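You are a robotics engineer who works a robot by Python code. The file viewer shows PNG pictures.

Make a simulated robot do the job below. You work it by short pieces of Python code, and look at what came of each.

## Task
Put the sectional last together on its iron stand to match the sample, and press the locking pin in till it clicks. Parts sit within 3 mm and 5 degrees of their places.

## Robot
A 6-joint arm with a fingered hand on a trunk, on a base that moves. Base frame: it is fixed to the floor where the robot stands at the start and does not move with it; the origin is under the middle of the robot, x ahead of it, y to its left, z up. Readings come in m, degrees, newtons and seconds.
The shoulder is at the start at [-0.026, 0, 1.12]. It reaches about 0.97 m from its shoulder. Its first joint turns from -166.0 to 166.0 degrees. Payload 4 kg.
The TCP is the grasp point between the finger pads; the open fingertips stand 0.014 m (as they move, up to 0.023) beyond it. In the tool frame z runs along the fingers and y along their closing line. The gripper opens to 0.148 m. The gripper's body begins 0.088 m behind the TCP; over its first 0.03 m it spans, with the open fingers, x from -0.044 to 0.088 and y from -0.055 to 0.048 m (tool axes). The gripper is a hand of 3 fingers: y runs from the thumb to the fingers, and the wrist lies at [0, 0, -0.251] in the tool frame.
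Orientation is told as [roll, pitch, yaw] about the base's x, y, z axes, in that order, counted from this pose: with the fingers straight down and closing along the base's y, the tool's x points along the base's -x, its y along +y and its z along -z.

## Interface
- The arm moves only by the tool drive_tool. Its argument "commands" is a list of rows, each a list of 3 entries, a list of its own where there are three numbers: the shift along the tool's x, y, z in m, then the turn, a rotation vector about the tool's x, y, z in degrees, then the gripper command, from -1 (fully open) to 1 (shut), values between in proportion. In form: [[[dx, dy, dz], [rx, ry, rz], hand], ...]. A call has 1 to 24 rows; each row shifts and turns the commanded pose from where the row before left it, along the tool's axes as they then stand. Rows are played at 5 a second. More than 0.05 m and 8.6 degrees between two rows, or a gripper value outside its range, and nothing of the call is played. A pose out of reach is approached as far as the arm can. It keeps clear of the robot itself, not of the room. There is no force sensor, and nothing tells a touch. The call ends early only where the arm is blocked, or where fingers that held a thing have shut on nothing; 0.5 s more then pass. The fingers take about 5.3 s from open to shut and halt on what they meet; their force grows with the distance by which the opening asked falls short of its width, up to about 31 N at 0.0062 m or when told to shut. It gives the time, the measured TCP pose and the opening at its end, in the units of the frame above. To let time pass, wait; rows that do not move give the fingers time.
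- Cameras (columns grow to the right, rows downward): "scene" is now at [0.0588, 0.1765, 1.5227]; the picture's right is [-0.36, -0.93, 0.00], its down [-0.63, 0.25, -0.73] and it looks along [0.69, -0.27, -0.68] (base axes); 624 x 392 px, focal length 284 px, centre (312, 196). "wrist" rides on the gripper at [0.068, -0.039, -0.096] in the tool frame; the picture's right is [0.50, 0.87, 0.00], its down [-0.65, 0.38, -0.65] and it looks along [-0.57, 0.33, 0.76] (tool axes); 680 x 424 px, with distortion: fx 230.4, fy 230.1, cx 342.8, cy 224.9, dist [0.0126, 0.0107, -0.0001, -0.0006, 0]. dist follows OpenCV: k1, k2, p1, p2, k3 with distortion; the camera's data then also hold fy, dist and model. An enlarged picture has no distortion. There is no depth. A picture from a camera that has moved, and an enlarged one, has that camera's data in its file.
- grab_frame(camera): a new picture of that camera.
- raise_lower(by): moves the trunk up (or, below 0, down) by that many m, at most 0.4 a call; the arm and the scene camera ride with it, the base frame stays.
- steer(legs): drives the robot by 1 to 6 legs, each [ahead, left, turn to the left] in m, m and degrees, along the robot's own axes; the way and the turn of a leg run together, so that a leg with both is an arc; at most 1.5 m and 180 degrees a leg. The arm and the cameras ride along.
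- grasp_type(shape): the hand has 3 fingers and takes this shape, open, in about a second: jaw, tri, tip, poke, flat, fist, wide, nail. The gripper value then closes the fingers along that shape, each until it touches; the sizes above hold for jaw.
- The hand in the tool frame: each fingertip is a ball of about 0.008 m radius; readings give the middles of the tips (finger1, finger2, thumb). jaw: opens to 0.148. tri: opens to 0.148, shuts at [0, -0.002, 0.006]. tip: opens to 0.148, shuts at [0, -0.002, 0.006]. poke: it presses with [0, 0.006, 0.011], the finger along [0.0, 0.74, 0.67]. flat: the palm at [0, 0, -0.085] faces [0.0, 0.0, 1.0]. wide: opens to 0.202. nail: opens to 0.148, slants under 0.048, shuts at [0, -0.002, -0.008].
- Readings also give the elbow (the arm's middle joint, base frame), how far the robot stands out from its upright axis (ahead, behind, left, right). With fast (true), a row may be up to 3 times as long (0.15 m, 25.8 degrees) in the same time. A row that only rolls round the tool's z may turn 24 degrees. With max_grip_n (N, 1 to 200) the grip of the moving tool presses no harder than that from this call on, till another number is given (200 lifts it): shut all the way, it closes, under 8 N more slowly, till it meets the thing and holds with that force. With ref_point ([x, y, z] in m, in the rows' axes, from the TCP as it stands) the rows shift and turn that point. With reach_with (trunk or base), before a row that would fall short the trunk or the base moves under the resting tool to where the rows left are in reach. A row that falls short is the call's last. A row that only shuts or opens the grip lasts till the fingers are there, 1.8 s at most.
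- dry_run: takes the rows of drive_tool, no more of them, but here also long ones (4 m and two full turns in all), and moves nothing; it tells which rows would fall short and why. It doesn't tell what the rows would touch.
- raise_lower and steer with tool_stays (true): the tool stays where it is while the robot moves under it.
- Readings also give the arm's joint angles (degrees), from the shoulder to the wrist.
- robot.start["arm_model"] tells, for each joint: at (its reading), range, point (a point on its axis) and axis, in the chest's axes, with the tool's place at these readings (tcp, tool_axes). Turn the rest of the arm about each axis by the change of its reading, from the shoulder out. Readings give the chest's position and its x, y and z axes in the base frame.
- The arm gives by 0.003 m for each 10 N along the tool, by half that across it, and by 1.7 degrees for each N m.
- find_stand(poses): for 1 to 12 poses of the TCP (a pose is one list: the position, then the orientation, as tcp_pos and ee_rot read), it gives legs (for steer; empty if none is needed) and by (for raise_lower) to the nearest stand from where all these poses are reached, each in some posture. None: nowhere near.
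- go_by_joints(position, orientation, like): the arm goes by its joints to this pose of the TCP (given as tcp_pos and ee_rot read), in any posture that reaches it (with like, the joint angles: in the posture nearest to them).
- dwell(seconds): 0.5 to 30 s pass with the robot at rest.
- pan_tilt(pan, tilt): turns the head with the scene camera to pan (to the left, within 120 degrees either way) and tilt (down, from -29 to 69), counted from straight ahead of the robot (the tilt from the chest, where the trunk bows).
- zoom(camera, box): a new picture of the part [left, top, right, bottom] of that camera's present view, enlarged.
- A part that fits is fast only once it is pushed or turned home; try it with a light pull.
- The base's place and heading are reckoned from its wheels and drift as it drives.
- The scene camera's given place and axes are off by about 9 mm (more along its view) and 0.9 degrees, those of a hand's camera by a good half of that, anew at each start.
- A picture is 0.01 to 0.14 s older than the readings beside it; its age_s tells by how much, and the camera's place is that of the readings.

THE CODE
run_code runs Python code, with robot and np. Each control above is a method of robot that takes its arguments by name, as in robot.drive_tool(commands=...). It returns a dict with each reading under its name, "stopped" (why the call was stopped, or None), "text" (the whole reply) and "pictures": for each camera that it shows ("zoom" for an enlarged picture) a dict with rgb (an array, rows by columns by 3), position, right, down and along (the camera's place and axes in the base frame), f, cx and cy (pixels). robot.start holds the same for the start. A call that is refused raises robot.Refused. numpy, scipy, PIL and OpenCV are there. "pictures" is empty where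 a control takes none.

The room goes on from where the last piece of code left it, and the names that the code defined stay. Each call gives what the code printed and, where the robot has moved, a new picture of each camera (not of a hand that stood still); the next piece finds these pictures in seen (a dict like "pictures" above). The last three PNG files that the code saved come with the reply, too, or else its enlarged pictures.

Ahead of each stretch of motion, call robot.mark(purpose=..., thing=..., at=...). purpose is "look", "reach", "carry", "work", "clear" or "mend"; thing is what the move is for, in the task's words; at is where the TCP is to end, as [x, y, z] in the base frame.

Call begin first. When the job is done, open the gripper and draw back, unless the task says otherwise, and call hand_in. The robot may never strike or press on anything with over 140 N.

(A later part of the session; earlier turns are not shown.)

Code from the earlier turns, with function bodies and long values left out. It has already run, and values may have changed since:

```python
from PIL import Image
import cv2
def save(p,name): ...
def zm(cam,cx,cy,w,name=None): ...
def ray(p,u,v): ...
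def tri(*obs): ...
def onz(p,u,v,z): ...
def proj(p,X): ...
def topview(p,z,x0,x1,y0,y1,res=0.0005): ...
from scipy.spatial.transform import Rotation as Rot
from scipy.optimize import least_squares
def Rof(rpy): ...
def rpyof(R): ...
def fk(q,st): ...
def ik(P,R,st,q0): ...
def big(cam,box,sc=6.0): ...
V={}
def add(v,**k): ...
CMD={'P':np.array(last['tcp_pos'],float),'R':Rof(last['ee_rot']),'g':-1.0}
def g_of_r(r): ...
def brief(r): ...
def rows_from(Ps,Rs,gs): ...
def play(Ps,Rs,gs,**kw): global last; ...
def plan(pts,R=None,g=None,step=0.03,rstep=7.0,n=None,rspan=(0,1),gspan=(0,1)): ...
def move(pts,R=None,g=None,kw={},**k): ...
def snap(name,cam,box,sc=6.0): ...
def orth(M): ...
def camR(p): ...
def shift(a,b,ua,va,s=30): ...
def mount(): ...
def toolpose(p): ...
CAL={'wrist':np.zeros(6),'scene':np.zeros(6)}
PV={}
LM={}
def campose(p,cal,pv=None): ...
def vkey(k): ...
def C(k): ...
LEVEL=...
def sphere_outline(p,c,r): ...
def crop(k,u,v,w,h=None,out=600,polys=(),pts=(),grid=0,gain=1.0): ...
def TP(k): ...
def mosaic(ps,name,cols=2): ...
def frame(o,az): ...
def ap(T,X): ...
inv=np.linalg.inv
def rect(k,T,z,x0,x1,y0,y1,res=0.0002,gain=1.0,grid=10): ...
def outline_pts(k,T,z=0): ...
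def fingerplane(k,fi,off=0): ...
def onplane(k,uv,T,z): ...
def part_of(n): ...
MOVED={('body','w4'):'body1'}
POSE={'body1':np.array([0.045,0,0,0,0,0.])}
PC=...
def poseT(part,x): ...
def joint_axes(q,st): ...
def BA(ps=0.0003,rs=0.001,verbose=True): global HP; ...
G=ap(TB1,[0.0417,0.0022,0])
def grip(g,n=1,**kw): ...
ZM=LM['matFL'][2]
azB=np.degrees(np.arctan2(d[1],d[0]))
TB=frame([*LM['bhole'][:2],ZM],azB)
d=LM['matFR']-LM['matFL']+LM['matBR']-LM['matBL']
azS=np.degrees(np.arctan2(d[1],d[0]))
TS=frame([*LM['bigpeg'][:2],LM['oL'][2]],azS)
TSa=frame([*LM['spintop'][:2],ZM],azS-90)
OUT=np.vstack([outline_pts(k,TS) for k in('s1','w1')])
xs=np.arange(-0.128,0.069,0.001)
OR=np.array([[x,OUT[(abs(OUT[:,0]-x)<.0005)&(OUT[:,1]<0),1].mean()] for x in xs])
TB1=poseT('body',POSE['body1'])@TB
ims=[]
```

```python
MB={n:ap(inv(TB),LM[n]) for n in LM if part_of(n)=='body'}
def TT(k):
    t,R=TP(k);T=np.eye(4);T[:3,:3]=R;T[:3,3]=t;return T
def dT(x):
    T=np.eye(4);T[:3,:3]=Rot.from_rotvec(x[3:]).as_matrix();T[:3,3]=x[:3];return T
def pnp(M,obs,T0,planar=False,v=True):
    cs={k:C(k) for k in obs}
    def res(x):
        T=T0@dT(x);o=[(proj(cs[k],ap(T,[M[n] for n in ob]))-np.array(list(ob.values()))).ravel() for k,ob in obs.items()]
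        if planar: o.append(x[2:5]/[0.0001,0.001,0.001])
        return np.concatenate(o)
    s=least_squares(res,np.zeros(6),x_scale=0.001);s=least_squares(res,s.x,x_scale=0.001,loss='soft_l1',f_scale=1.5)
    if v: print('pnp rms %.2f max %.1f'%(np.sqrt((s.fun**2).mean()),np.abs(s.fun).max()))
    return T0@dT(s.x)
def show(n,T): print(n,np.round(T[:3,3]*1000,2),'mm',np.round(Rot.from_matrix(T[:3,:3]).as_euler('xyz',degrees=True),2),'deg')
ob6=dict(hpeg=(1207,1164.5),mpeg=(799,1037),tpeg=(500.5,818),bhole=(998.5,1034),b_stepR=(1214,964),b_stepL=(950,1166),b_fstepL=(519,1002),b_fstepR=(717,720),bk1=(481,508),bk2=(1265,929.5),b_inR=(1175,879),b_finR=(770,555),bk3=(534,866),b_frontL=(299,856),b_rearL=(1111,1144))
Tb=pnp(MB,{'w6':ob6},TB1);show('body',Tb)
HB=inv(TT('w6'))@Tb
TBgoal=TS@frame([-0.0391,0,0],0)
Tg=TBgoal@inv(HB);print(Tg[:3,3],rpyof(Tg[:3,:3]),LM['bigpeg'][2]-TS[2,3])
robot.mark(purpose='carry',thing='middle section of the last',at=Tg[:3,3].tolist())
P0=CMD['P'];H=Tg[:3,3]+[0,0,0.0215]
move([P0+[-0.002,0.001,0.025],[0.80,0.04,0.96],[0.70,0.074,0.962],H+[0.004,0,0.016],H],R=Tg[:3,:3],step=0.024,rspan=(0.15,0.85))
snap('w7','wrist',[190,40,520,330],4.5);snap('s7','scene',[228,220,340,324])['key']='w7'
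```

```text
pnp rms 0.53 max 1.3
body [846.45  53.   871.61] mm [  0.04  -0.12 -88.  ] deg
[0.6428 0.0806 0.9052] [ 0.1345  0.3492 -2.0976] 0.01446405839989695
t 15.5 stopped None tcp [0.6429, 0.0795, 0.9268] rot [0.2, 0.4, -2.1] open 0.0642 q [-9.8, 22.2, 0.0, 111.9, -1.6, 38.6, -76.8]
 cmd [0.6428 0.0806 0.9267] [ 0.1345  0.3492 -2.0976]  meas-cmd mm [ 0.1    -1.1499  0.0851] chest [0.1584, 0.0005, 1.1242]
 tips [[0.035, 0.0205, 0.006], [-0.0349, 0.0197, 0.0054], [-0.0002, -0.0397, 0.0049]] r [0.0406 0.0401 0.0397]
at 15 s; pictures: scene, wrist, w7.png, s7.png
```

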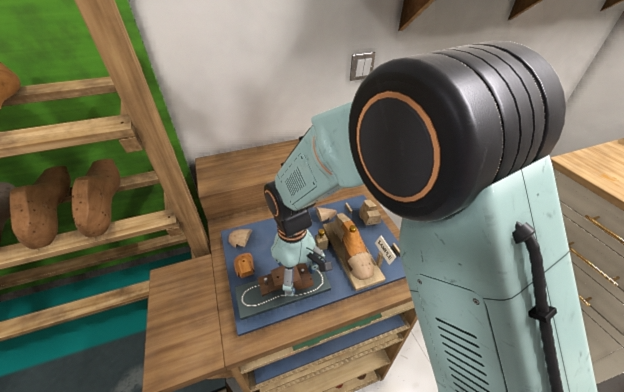

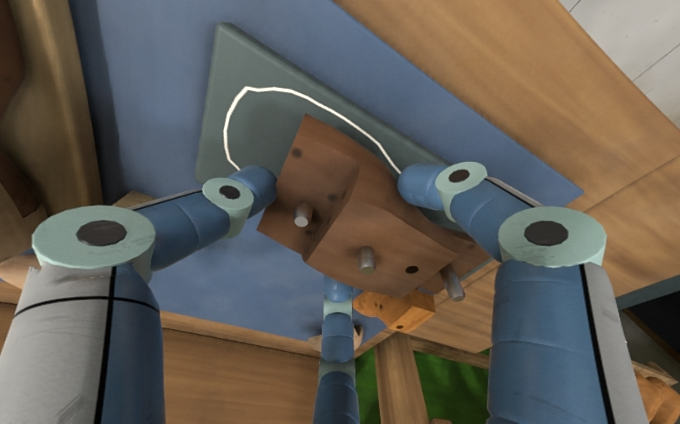

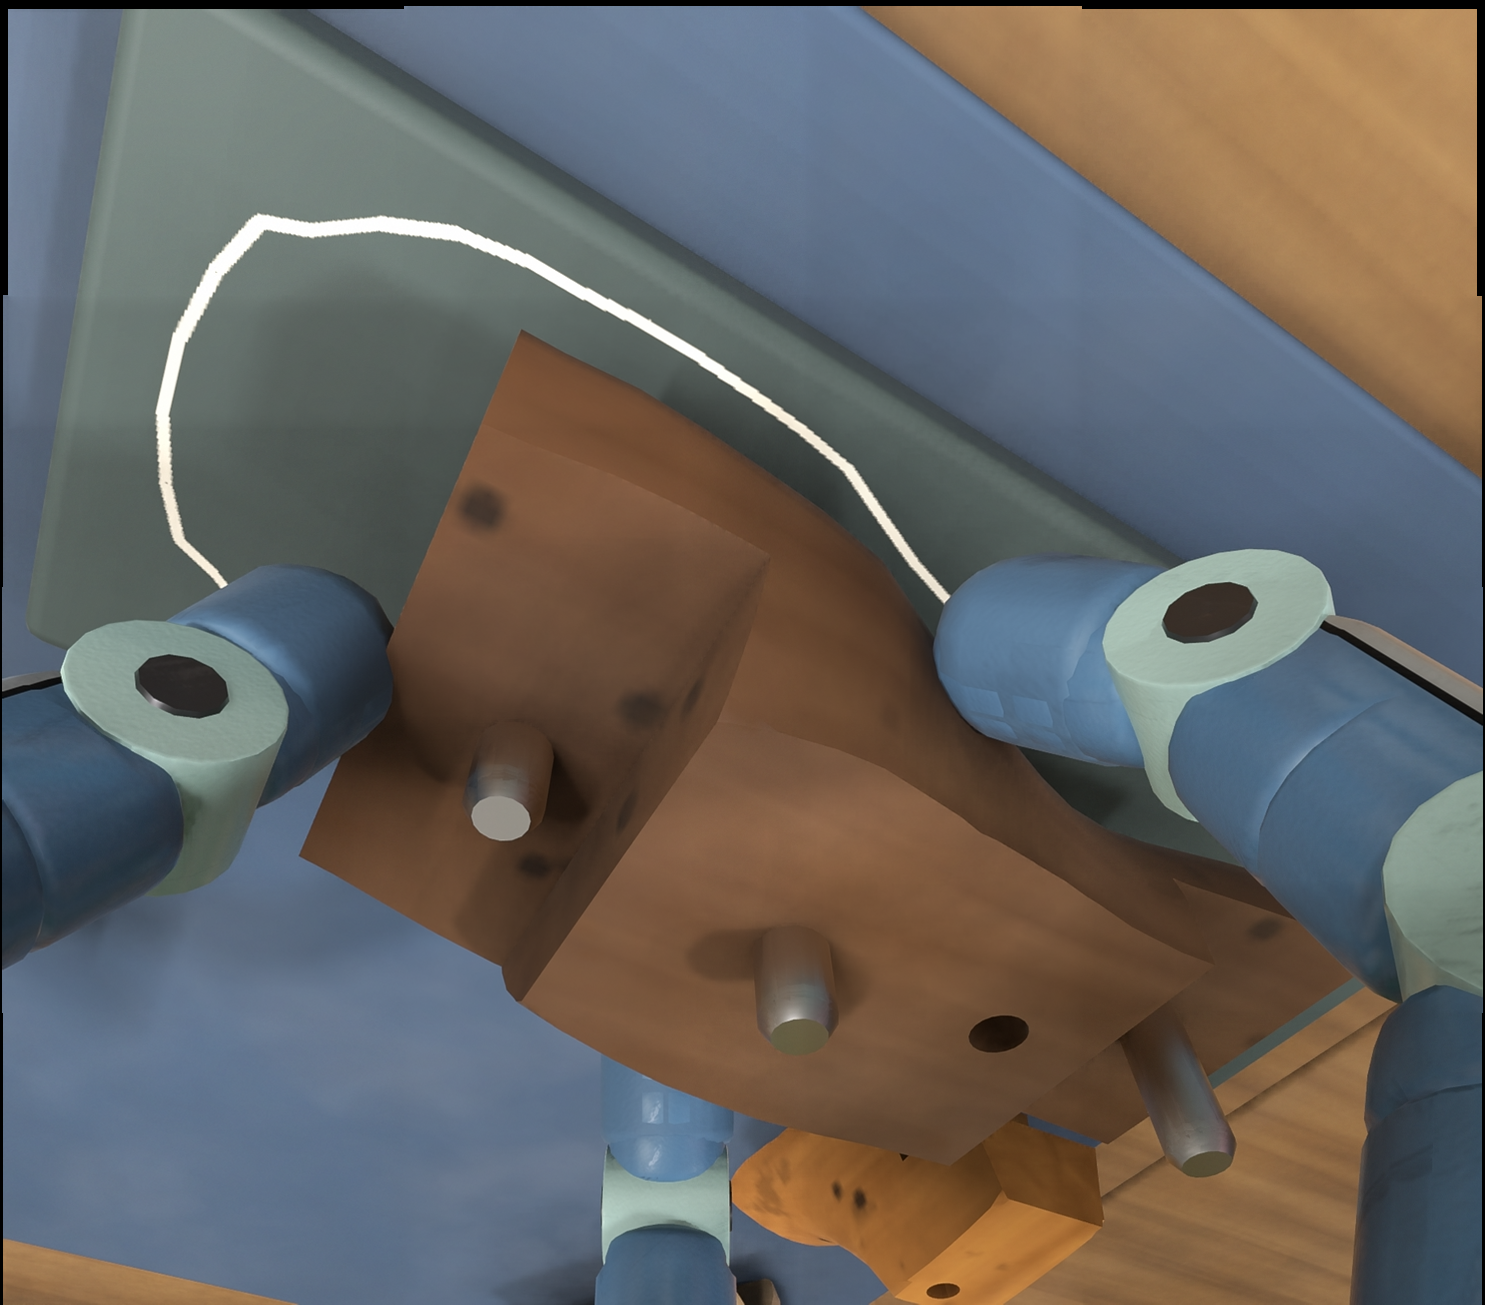

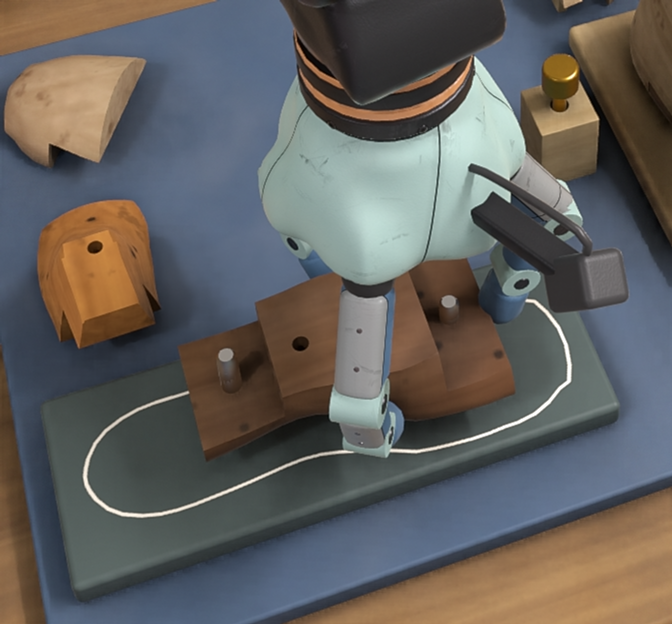

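```python
add('w7',**ob6);add('w7',oR=(262,221),oL=(179,538),oK=(849,468),ik1=(837,1190),ik2=(860,1198.5),ihole=(943,1290.5),i_topL=(1103,1226),i_topR=(1003,1188))
add('w3',oK=(1386,325));add('w2',oK=(1396,686));add('s1',oK=(496,661))
add('s7',hpeg=(226,355),tpeg=(449,302),bhole=(300.5,344),bk1=(498,354),bk2=(244,423.5),b_stepL=(255,302),b_rearL=(178,346),ihole=(95,247.5),oR=(568,381))
MOVED[('body','w7')]='body2'
T=TT('w7')@HB@inv(TB);POSE['body2']=np.r_[ap(T,PC['body'])-PC['body'],Rot.from_matrix(T[:3,:3]).as_rotvec()]
LEVEL[3].append('oK')
BA()
def upd():
    global ZM,TB,TS,MB,azS
    ZM=LM['matFL'][2]
    d=LM['tpeg']-LM['hpeg'];TB=frame([*LM['bhole'][:2],ZM],np.degrees(np.arctan2(d[1],d[0])))
    d=LM['matFR']-LM['matFL']+LM['matBR']-LM['matBL'];azS=np.degrees(np.arctan2(d[1],d[0]));TS=frame([*LM['bigpeg'][:2],LM['oL'][2]],azS)
    MB={n:ap(inv(TB),LM[n]) for n in LM if part_of(n)=='body'}
upd()
Tb=poseT('body',POSE['body2'])@TB;show('body in stand',inv(TS)@Tb)
for n in('smallpeg','oL','oR','oK'): print(n,ap(inv(TS),LM[n])*1000)
o=rect('w7',TS,0,-0.04,0.09,-0.05,0.04,0.0001)
OUT=np.vstack([outline_pts(k,TS) for k in('s1','w1')])
OL=np.array([[x,OUT[(abs(OUT[:,0]-x)<.0005)&(OUT[:,1]>0),1].mean()] for x in xs]);OR=np.array([[x,OUT[(abs(OUT[:,0]-x)<.0005)&(OUT[:,1]<0),1].mean()] for x in xs])
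for O in(OL,OR):
    q=np.stack([(O[:,0]+0.04)/0.0001,(0.04-O[:,1])/0.0001],1);cv2.polylines(o,[np.round(q*16).astype(np.int32)],False,(255,0,0),1,cv2.LINE_AA,4)
Image.fromarray(o).save('a.png')
```

```text
s1  rms 0.99 [('matFR', [3.4, 0.4]), ('b_rearR', [2.8, 0.7])]
w2  rms 0.91 [('b_stepR', [2.9, -0.2]), ('pb3', [-0.7, 2.8]), ('i_inR', [-2.8, 1.7])]
s7 body2 rms 1.05 [('bk2', [-0.4, 3.4])]
axis -0.75
axis -1.28
wrist [ 0.0031 -0.0053  0.0118 -0.0024 -0.0039  0.0002] sd [0.0002 0.0007 0.0008 0.0012 0.0011 0.0014] tool [-0.0017  0.0045  0.0124]
scene [-0.0022 -0.0039 -0.0001  0.0037 -0.0001  0.0019] sd [0.0012 0.0011 0.0009 0.0014 0.0016 0.0011]
[ 0.0783  0.0084 -0.0171  0.0665  0.0088 -0.0488]
w1 [-0.  -0.  -0.  -0.2 -0.3  0.1]
w2 [-0.1 -0.1  0.3 -0.7  0.1 -0.5]
w3 [-0.3 -0.3 -0.5 -0.6  1.4  0. ]
w4 [ 0.2 -0.1 -1.   0.2  0.1 -0.2]
w5 [-0.9  0.7  0.3  0.1  0.2  0.5]
w7 [ 0.9  0.1  0.2  0.4 -1.7  0.3]
body1 [ 0.043  -0.0285  0.    ] [ 0.0221  0.0017 -4.4112]
body2 [-0.1621  0.0421  0.0373] [ 0.1396  0.0837 -7.6726]
body in stand [-38.59  -0.76  21.74] mm [-0.08  0.14 -0.02] deg
smallpeg [-23.7755   0.2279  13.9343]
oL [65.6711 16.0728  0.    ]
oR [ 65.4805 -24.313    0.0338]
oK [ -2.9971 -32.7295   0.144 ]
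at 15 s; pictures: a.png
```

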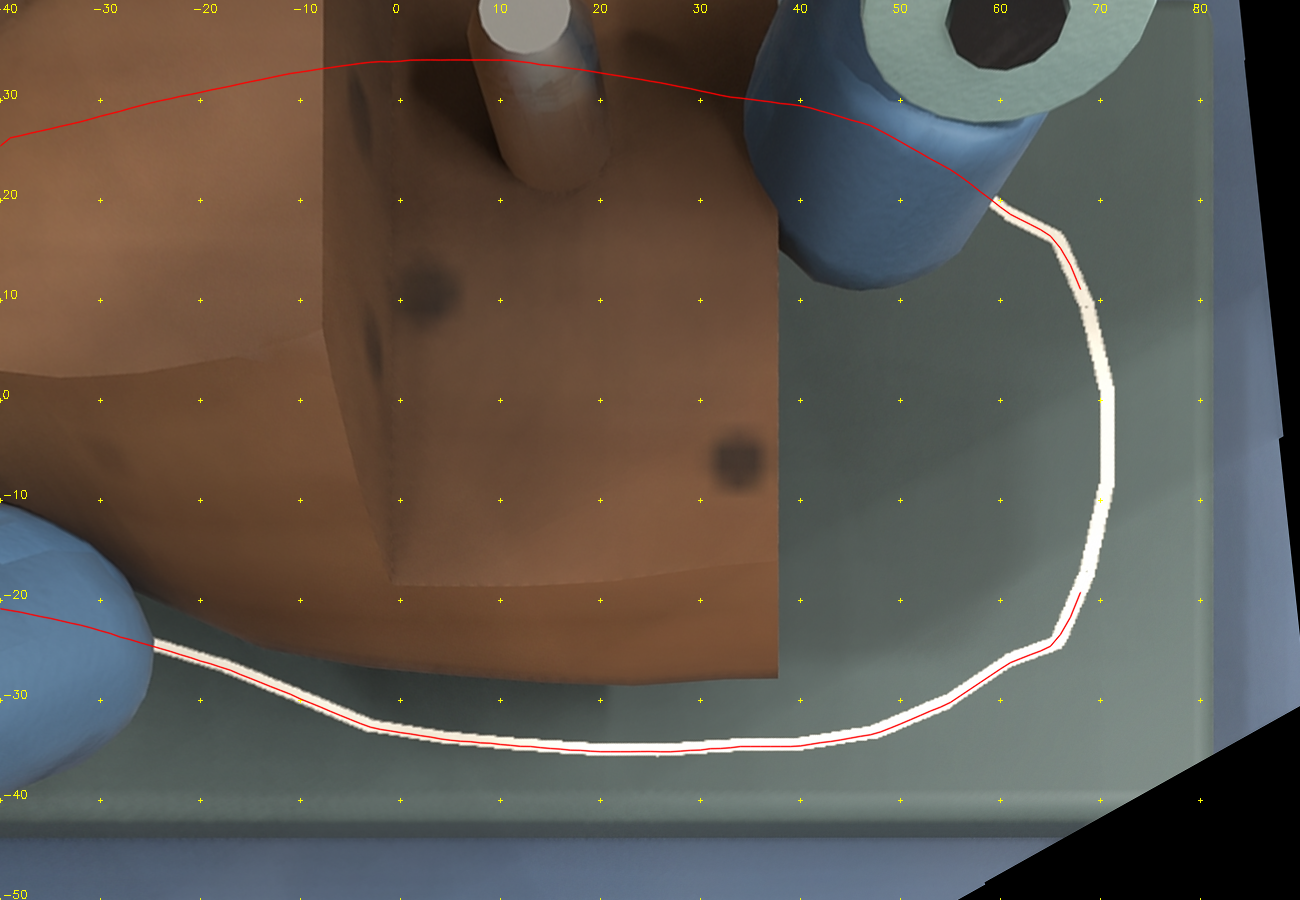

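```python
def track(k0,k1,ob,s=22,search=40):
    A=cv2.cvtColor(V[k0]['rgb'],cv2.COLOR_RGB2GRAY).astype(np.float32);B=cv2.cvtColor(V[k1]['rgb'],cv2.COLOR_RGB2GRAY).astype(np.float32);out={}
    for n,(u,v) in ob.items():
        u1=u-V[k0]['cx']+V[k1]['cx'];v1=v-V[k0]['cy']+V[k1]['cy']
        a=cv2.getRectSubPix(A,(2*s+1,2*s+1),(float(u),float(v)));b=cv2.getRectSubPix(B,(2*(s+search)+1,)*2,(float(u1),float(v1)))
        m=cv2.matchTemplate(b,a,cv2.TM_CCOEFF_NORMED);j,i=np.unravel_index(m.argmax(),m.shape)
        if m.max()<0.85 or not(0<i<2*search and 0<j<2*search): continue
        pk=lambda l,c,r:0.5*(l-r)/(l-2*c+r)
        out[n]=(round(float(u1+i-search+pk(*m[j,i-1:i+2])),1),round(float(v1+j-search+pk(*m[j-1:j+2,i])),1))
    return out
P0=CMD['P']+[0.0008,0.0006,0]
move([P0+[0,0,-0.004],P0+[0,0,-0.0115]],n=6)
snap('w8','wrist',[190,40,520,330],4.5)
ob8=track('w7','w8',ob6);print({n:np.round(np.subtract(ob8[n],ob6[n]),1).tolist() for n in ob8})
show('body in stand',inv(TS)@pnp(MB,{'w8':ob8},Tb))
```

```text
t 17.0 stopped None tcp [0.645, 0.0804, 0.9151] rot [0.2, 0.5, -2.1] open 0.0642 q [-9.8, 23.7, 0.0, 111.8, -1.7, 37.2, -76.7]
 cmd [0.6436 0.0812 0.9152] [ 0.1345  0.3492 -2.0976]  meas-cmd mm [ 1.4    -0.8499 -0.1149] chest [0.1584, 0.0005, 1.1242]
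 tips [[0.035, 0.0205, 0.006], [-0.0349, 0.0197, 0.0054], [-0.0002, -0.0397, 0.0049]] r [0.0406 0.0401 0.0397]
{'hpeg': [1.2, -0.2], 'mpeg': [0.2, -0.1], 'tpeg': [0.2, 0.1], 'bhole': [0.2, -0.1], 'b_stepR': [0.7, -0.1], 'b_fstepL': [0.4, -0.2], 'b_fstepR': [0.0, 0.0], 'bk1': [-0.1, 0.1], 'bk2': [0.8, -0.1], 'b_inR': [1.0, 0.0], 'b_finR': [0.1, 0.0], 'bk3': [0.2, 0.0], 'b_frontL': [0.3, 0.2], 'b_rearL': [19.0, 36.1]}
pnp rms 7.26 max 34.3
body in stand [-38.69   0.86  10.35] mm [0.08 0.19 0.03] deg
at 17 s; pictures: scene, wrist, w8.png
```

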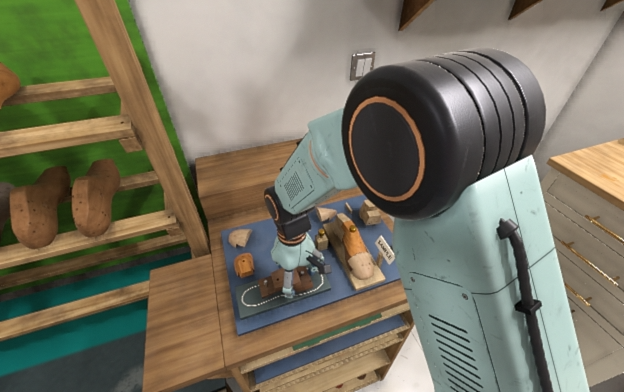

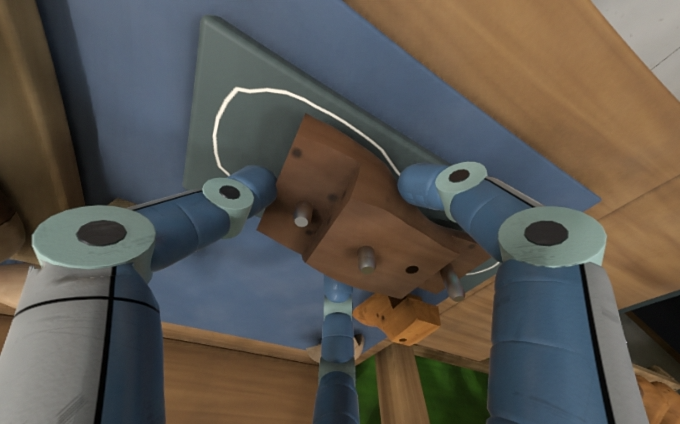

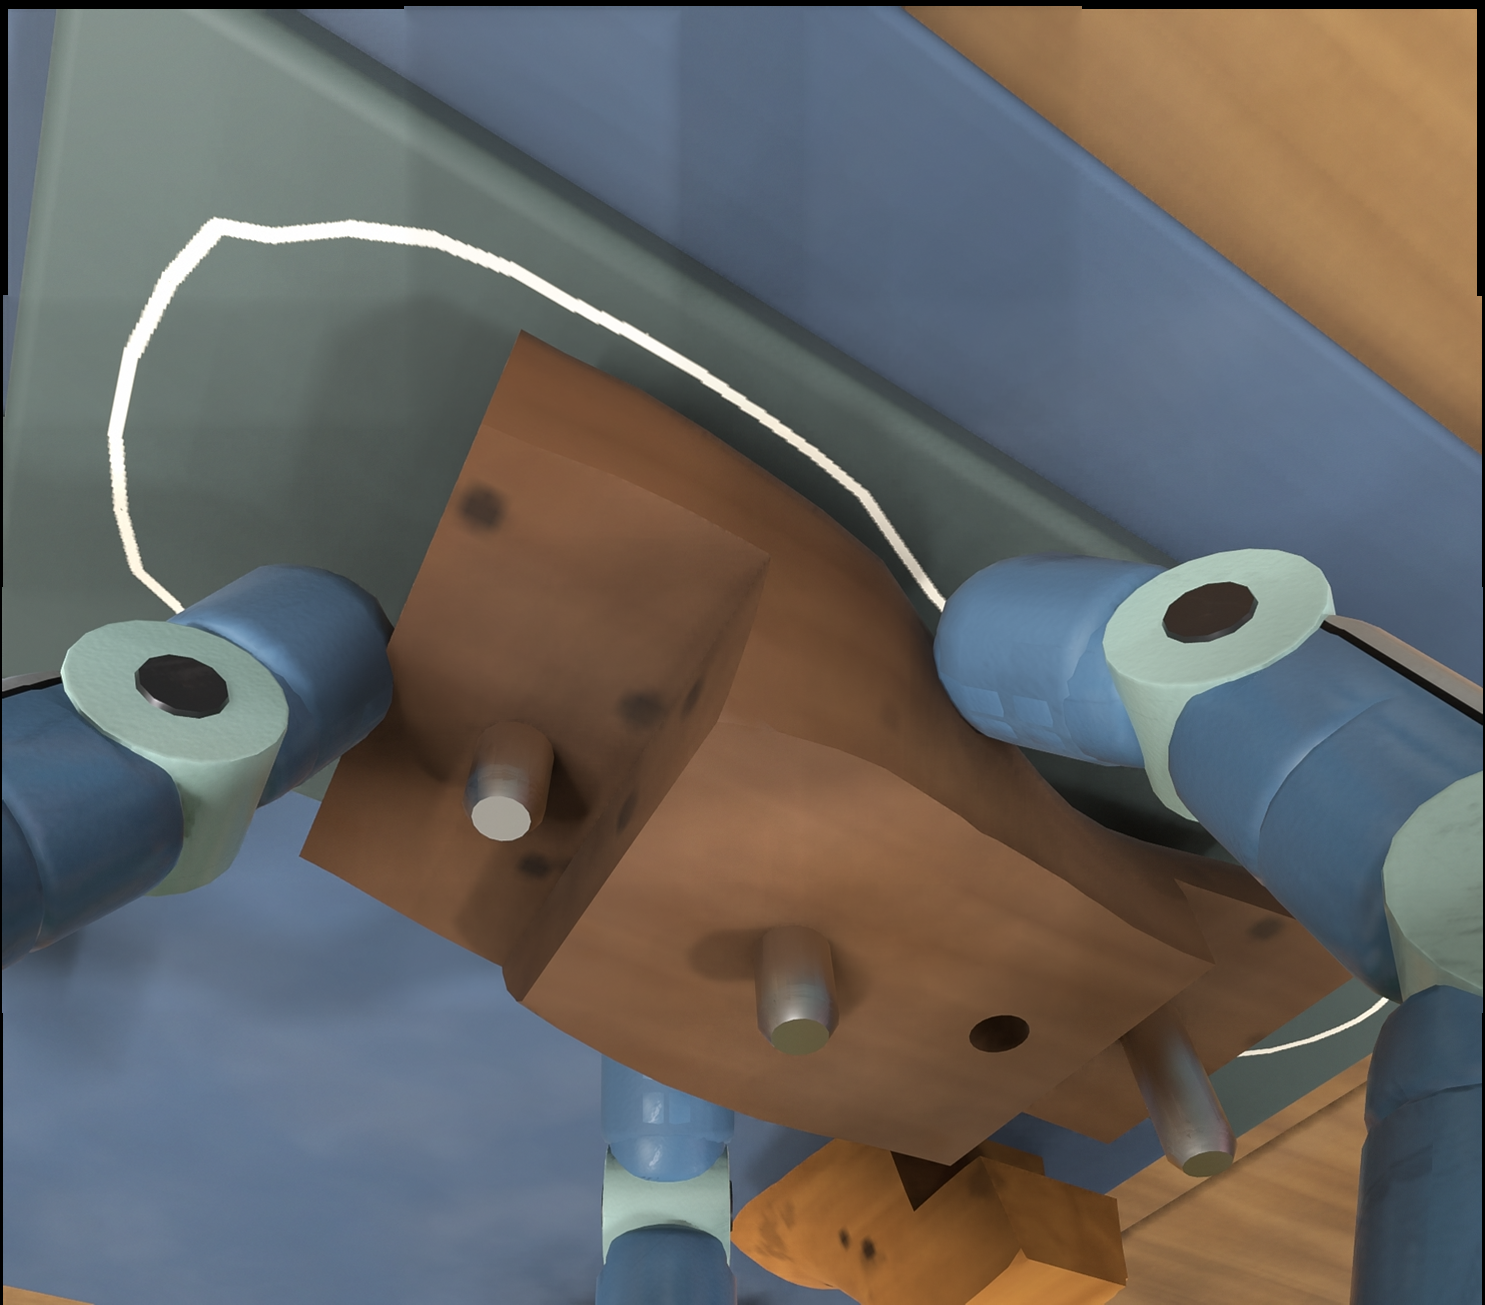

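```python
def loc(k,ob,X=None,ps=0.0008,rs=0.002):
    p=V[k];X=X or LM;P=np.array([X[n] for n in ob]);uv=np.array(list(ob.values()),float)
    def res(x):
        t,R=campose(p,CAL[p['cam']],x);c=(P-t)@R
        return np.r_[(p['f']*c[:,:2]/c[:,2:]+[p['cx'],p['cy']]-uv).ravel(),x[:3]/ps,x[3:]/rs]
    s=least_squares(res,np.zeros(6),x_scale=0.001);PV[vkey(k)]=s.x;print('loc',k,np.round(s.x*1000,2),'max res',np.abs(s.fun[:-6]).max().round(1))
ob8.pop('b_rearL')
loc('w8',dict(oR=(217,225),oL=(137,570),oK=(865,495)))
Tb=pnp(MB,{'w8':ob8},Tb);E=inv(TS)@Tb;show('body in stand',E)
P0=CMD['P']+TS[:3,:3]@[0,-E[1,3]*0.7,0]
robot.mark(purpose='work',thing='middle section of the last',at=(P0-[0,0,E[2,3]]).tolist())
move([P0+[0,0,-0.003],P0+[0,0,-E[2,3]-0.0015]],n=6)
snap('w9','wrist',[190,40,520,330],4.5)
ob9=track('w8','w9',ob8);print({n:np.round(np.subtract(ob9[n],ob8[n]),1).tolist() for n in ob9})
show('body in stand',inv(TS)@pnp(MB,{'w9':ob9},Tb))
```

```text
loc w8 [ 0.09  0.81 -1.09 -0.26 -0.54  1.13] max res 1.0
pnp rms 0.33 max 0.7
body in stand [-39.46   0.8    9.21] mm [-0.12  0.    0.03] deg
t 18.5 stopped None tcp [0.6427, 0.0817, 0.9049] rot [0.2, 0.4, -2.1] open 0.0642 q [-9.8, 24.9, 0.0, 112.1, -1.7, 35.8, -76.7]
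 cmd [0.643  0.0813 0.9045] [ 0.1345  0.3492 -2.0976]  meas-cmd mm [-0.3395  0.4358  0.3951] chest [0.1584, 0.0005, 1.1242]
 tips [[0.035, 0.0205, 0.006], [-0.0349, 0.0197, 0.0054], [-0.0002, -0.0397, 0.0049]] r [0.0406 0.0401 0.0397]
{'mpeg': [0.8, -0.3], 'tpeg': [1.0, 0.5], 'bhole': [2.2, -0.9], 'b_stepR': [1.5, -1.9], 'b_fstepL': [1.3, 0.2], 'b_fstepR': [-0.1, 0.6], 'bk1': [-0.1, 0.6], 'bk2': [0.8, -1.8], 'b_inR': [1.3, -2.0], 'b_finR': [0.3, -0.1], 'bk3': [1.1, 0.4], 'b_frontL': [1.5, 0.9]}
pnp rms 0.46 max 1.1
body in stand [-39.04   0.74  -1.56] mm [-0.26  0.01  0.16] deg
at 19 s; pictures: scene, wrist, w9.png
```

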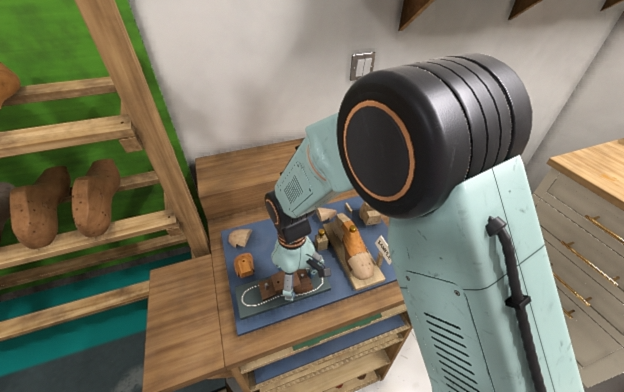

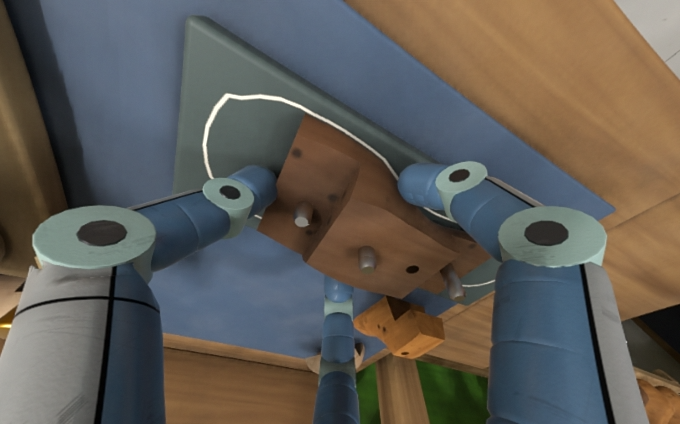

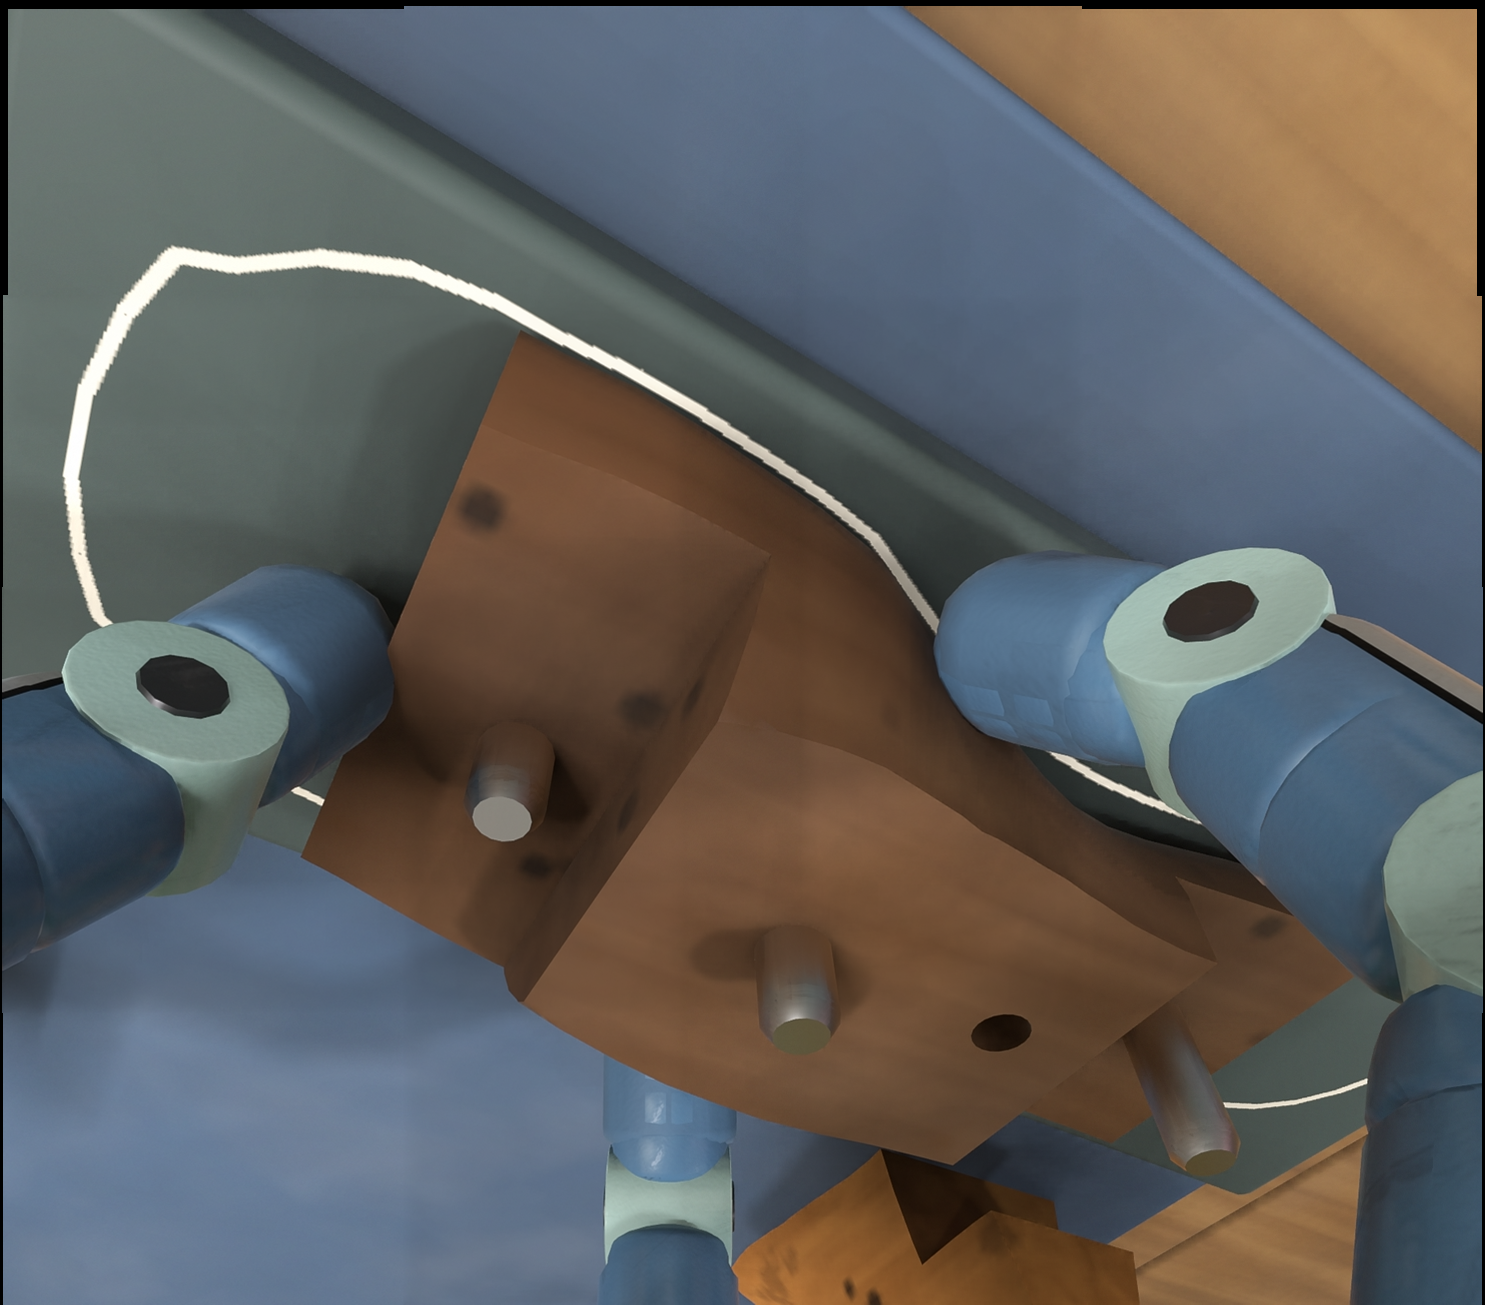

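```python
add('w9',oR=(176,255),oK=(877,540));add('w8',oR=(217,225),oL=(137,570),oK=(865,495))
for n in LM:
    if part_of(n)=='heel': print(n,LM[n]-[0,0,ZM])
d=LM['h_botL']-LM['h_botR']+LM['h_ledL']-LM['h_ledR']+LM['h_topL']-LM['h_topR'];azH=np.degrees(np.arctan2(d[1],d[0]))-90+360;print(azH)
o=(LM['h_botL']*20.3+LM['h_botR']*24.3)/44.6;TH=frame([o[0],o[1],ZM],azH)
for n in LM:
    if part_of(n)=='heel': print(n,np.round(ap(inv(TH),LM[n])*1000,1))
GH=ap(TH,[-0.0235,0.0005,0.0475]);print(GH)
P0=CMD['P'].copy()
robot.mark(purpose='clear',thing='middle section of the last',at=(P0+[0.004,-0.008,0.062]).tolist())
g=g_of_r(0.049)
CMD['g']=g
Ps,Rs,gs=plan([P0+[0,0,0.03],P0+[0.004,-0.008,0.062]],step=0.02)
play([P0]+Ps,[CMD['R']]+Rs,[g]+gs)
snap('w10','wrist',[190,40,520,330],4.5);
```

```text
hk1 [ 0.7436 -0.1857  0.0226]
hk2 [ 0.7397 -0.2087  0.0257]
hk3 [ 0.7645 -0.1926  0.0564]
h_botR [ 0.7455 -0.1766  0.0157]
h_botL [ 0.737  -0.2204  0.0168]
h_ledR [ 0.7446 -0.1816  0.0515]
h_ledL [ 0.7383 -0.2154  0.0516]
h_inR [ 0.7628 -0.1837  0.055 ]
h_inL [ 0.7592 -0.2162  0.0528]
h_topR [ 0.7648 -0.1898  0.0699]
h_topL [ 0.7607 -0.2116  0.0697]
169.2510684365452
hk1 [  0.1 -11.1  22.6]
hk2 [-0.4 12.2 25.7]
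hk3 [-21.7  -8.1  56.4]
h_botR [ -0.1 -20.3  15.7]
h_botL [ 0.1 24.3 16.8]
h_ledR [ -0.1 -15.2  51.5]
h_ledL [-0.2 19.1 51.6]
h_inR [-18.4 -16.5  55. ]
h_inL [-21.   16.   52.8]
h_topR [-21.5 -10.9  69.9]
h_topL [-21.6  11.2  69.7]
[ 0.7646 -0.2014  0.9195]
t 20.8 stopped None tcp [0.6481, 0.0722, 0.9666] rot [0.3, 0.4, -2.1] open 0.0818 q [-8.9, 18.6, 0.0, 109.7, -1.2, 44.4, -78.1]
 cmd [0.647  0.0733 0.9665] [ 0.1345  0.3492 -2.0976]  meas-cmd mm [ 1.0605 -1.0642  0.0951] chest [0.1584, 0.0005, 1.1242]
 tips [[0.0434, 0.0242, 0.0061], [-0.0415, 0.0254, 0.0059], [-0.0001, -0.0491, 0.0054]] r [0.0497 0.0487 0.0491]
at 21 s; pictures: scene, wrist, w10.png
```

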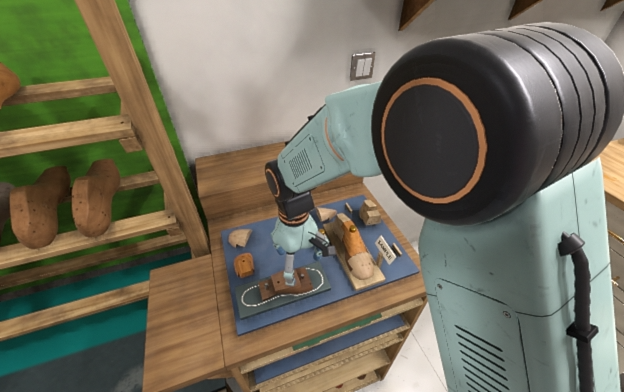

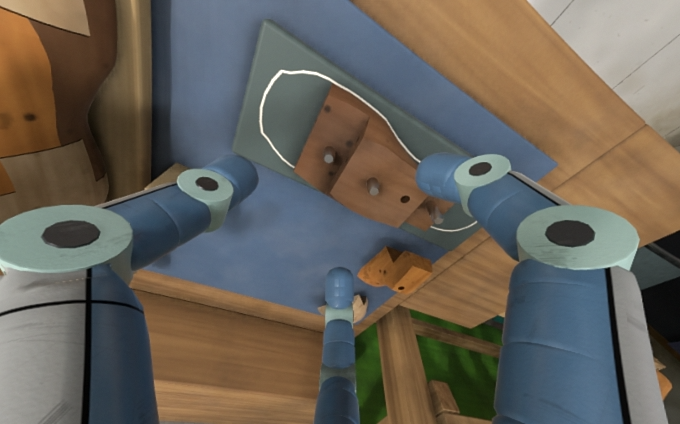

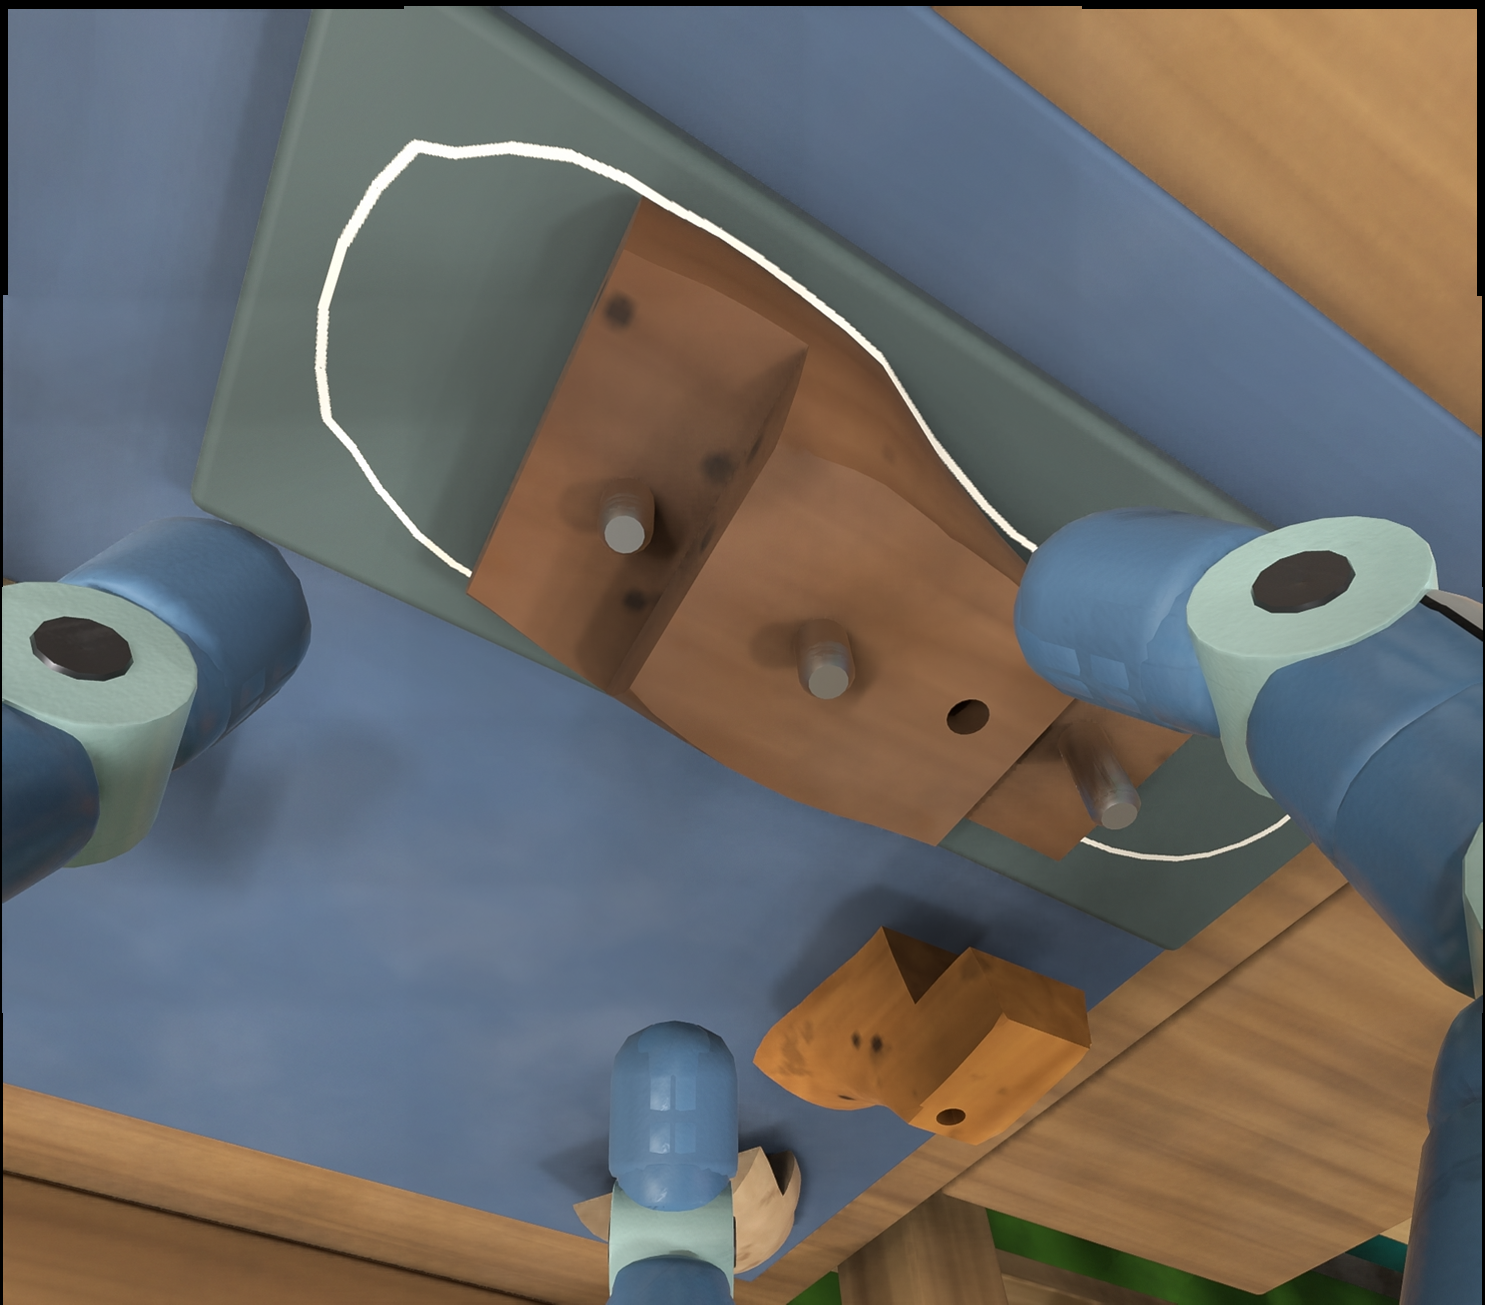

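```python
add('w10',hpeg=(1119,815),mpeg=(828,680),tpeg=(624.5,534.5),bhole=(968,716.5),b_stepL=(935,847),b_fstepL=(629,688),bk1=(619.5,312),b_finR=(809,346),bk3=(635.5,601),b_rearL=(1060,860),
 oR=(416,146),oL=(326,417),oK=(883,359),ik1=(856,1040.5),ik2=(877,1044),ihole=(951,1116.5),i_topL=(1091,1048),i_topR=(1005,1017),i_ovR=(970,947),i_botR=(883,927),i_inR=(916,1003),t_L=(761,1146),t_R=(574,1205))
MOVED[('body','w10')]='body3'
T=TS@frame([-0.0391,0,-0.001],0)@inv(TB);POSE['body3']=np.r_[ap(T,PC['body'])-PC['body'],Rot.from_matrix(T[:3,:3]).as_rotvec()]
robot.mark(purpose='reach',thing='heel section of the last',at=GH.tolist())
move([[0.672,0.01,1.008],[0.72,-0.105,1.02],[0.757,-0.187,0.995],[GH[0],GH[1],0.972]],R=Rof([0,0,azH-270]),g=g_of_r(0.048),step=0.024,rstep=7.5)
snap('w11','wrist',[190,40,520,330],4.5);snap('s11','scene',[215,165,425,340])['key']='w11'
```

```text
t 24.9 stopped None tcp [0.7643, -0.2016, 0.9726] rot [-0.1, -0.2, -100.9] open 0.0814 q [20.1, 37.6, 0.0, 74.1, 3.0, 60.9, -10.4]
 cmd [ 0.7646 -0.2014  0.972 ] [   0.        0.     -100.7489]  meas-cmd mm [-0.2925 -0.1672  0.6   ] chest [0.1584, 0.0004, 1.1242]
 tips [[0.0419, 0.024, 0.0063], [-0.0418, 0.0243, 0.0065], [-0.0001, -0.0491, 0.0054]] r [0.0483 0.0484 0.0491]
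at 25 s; pictures: scene, wrist, w11.png, s11.png
```

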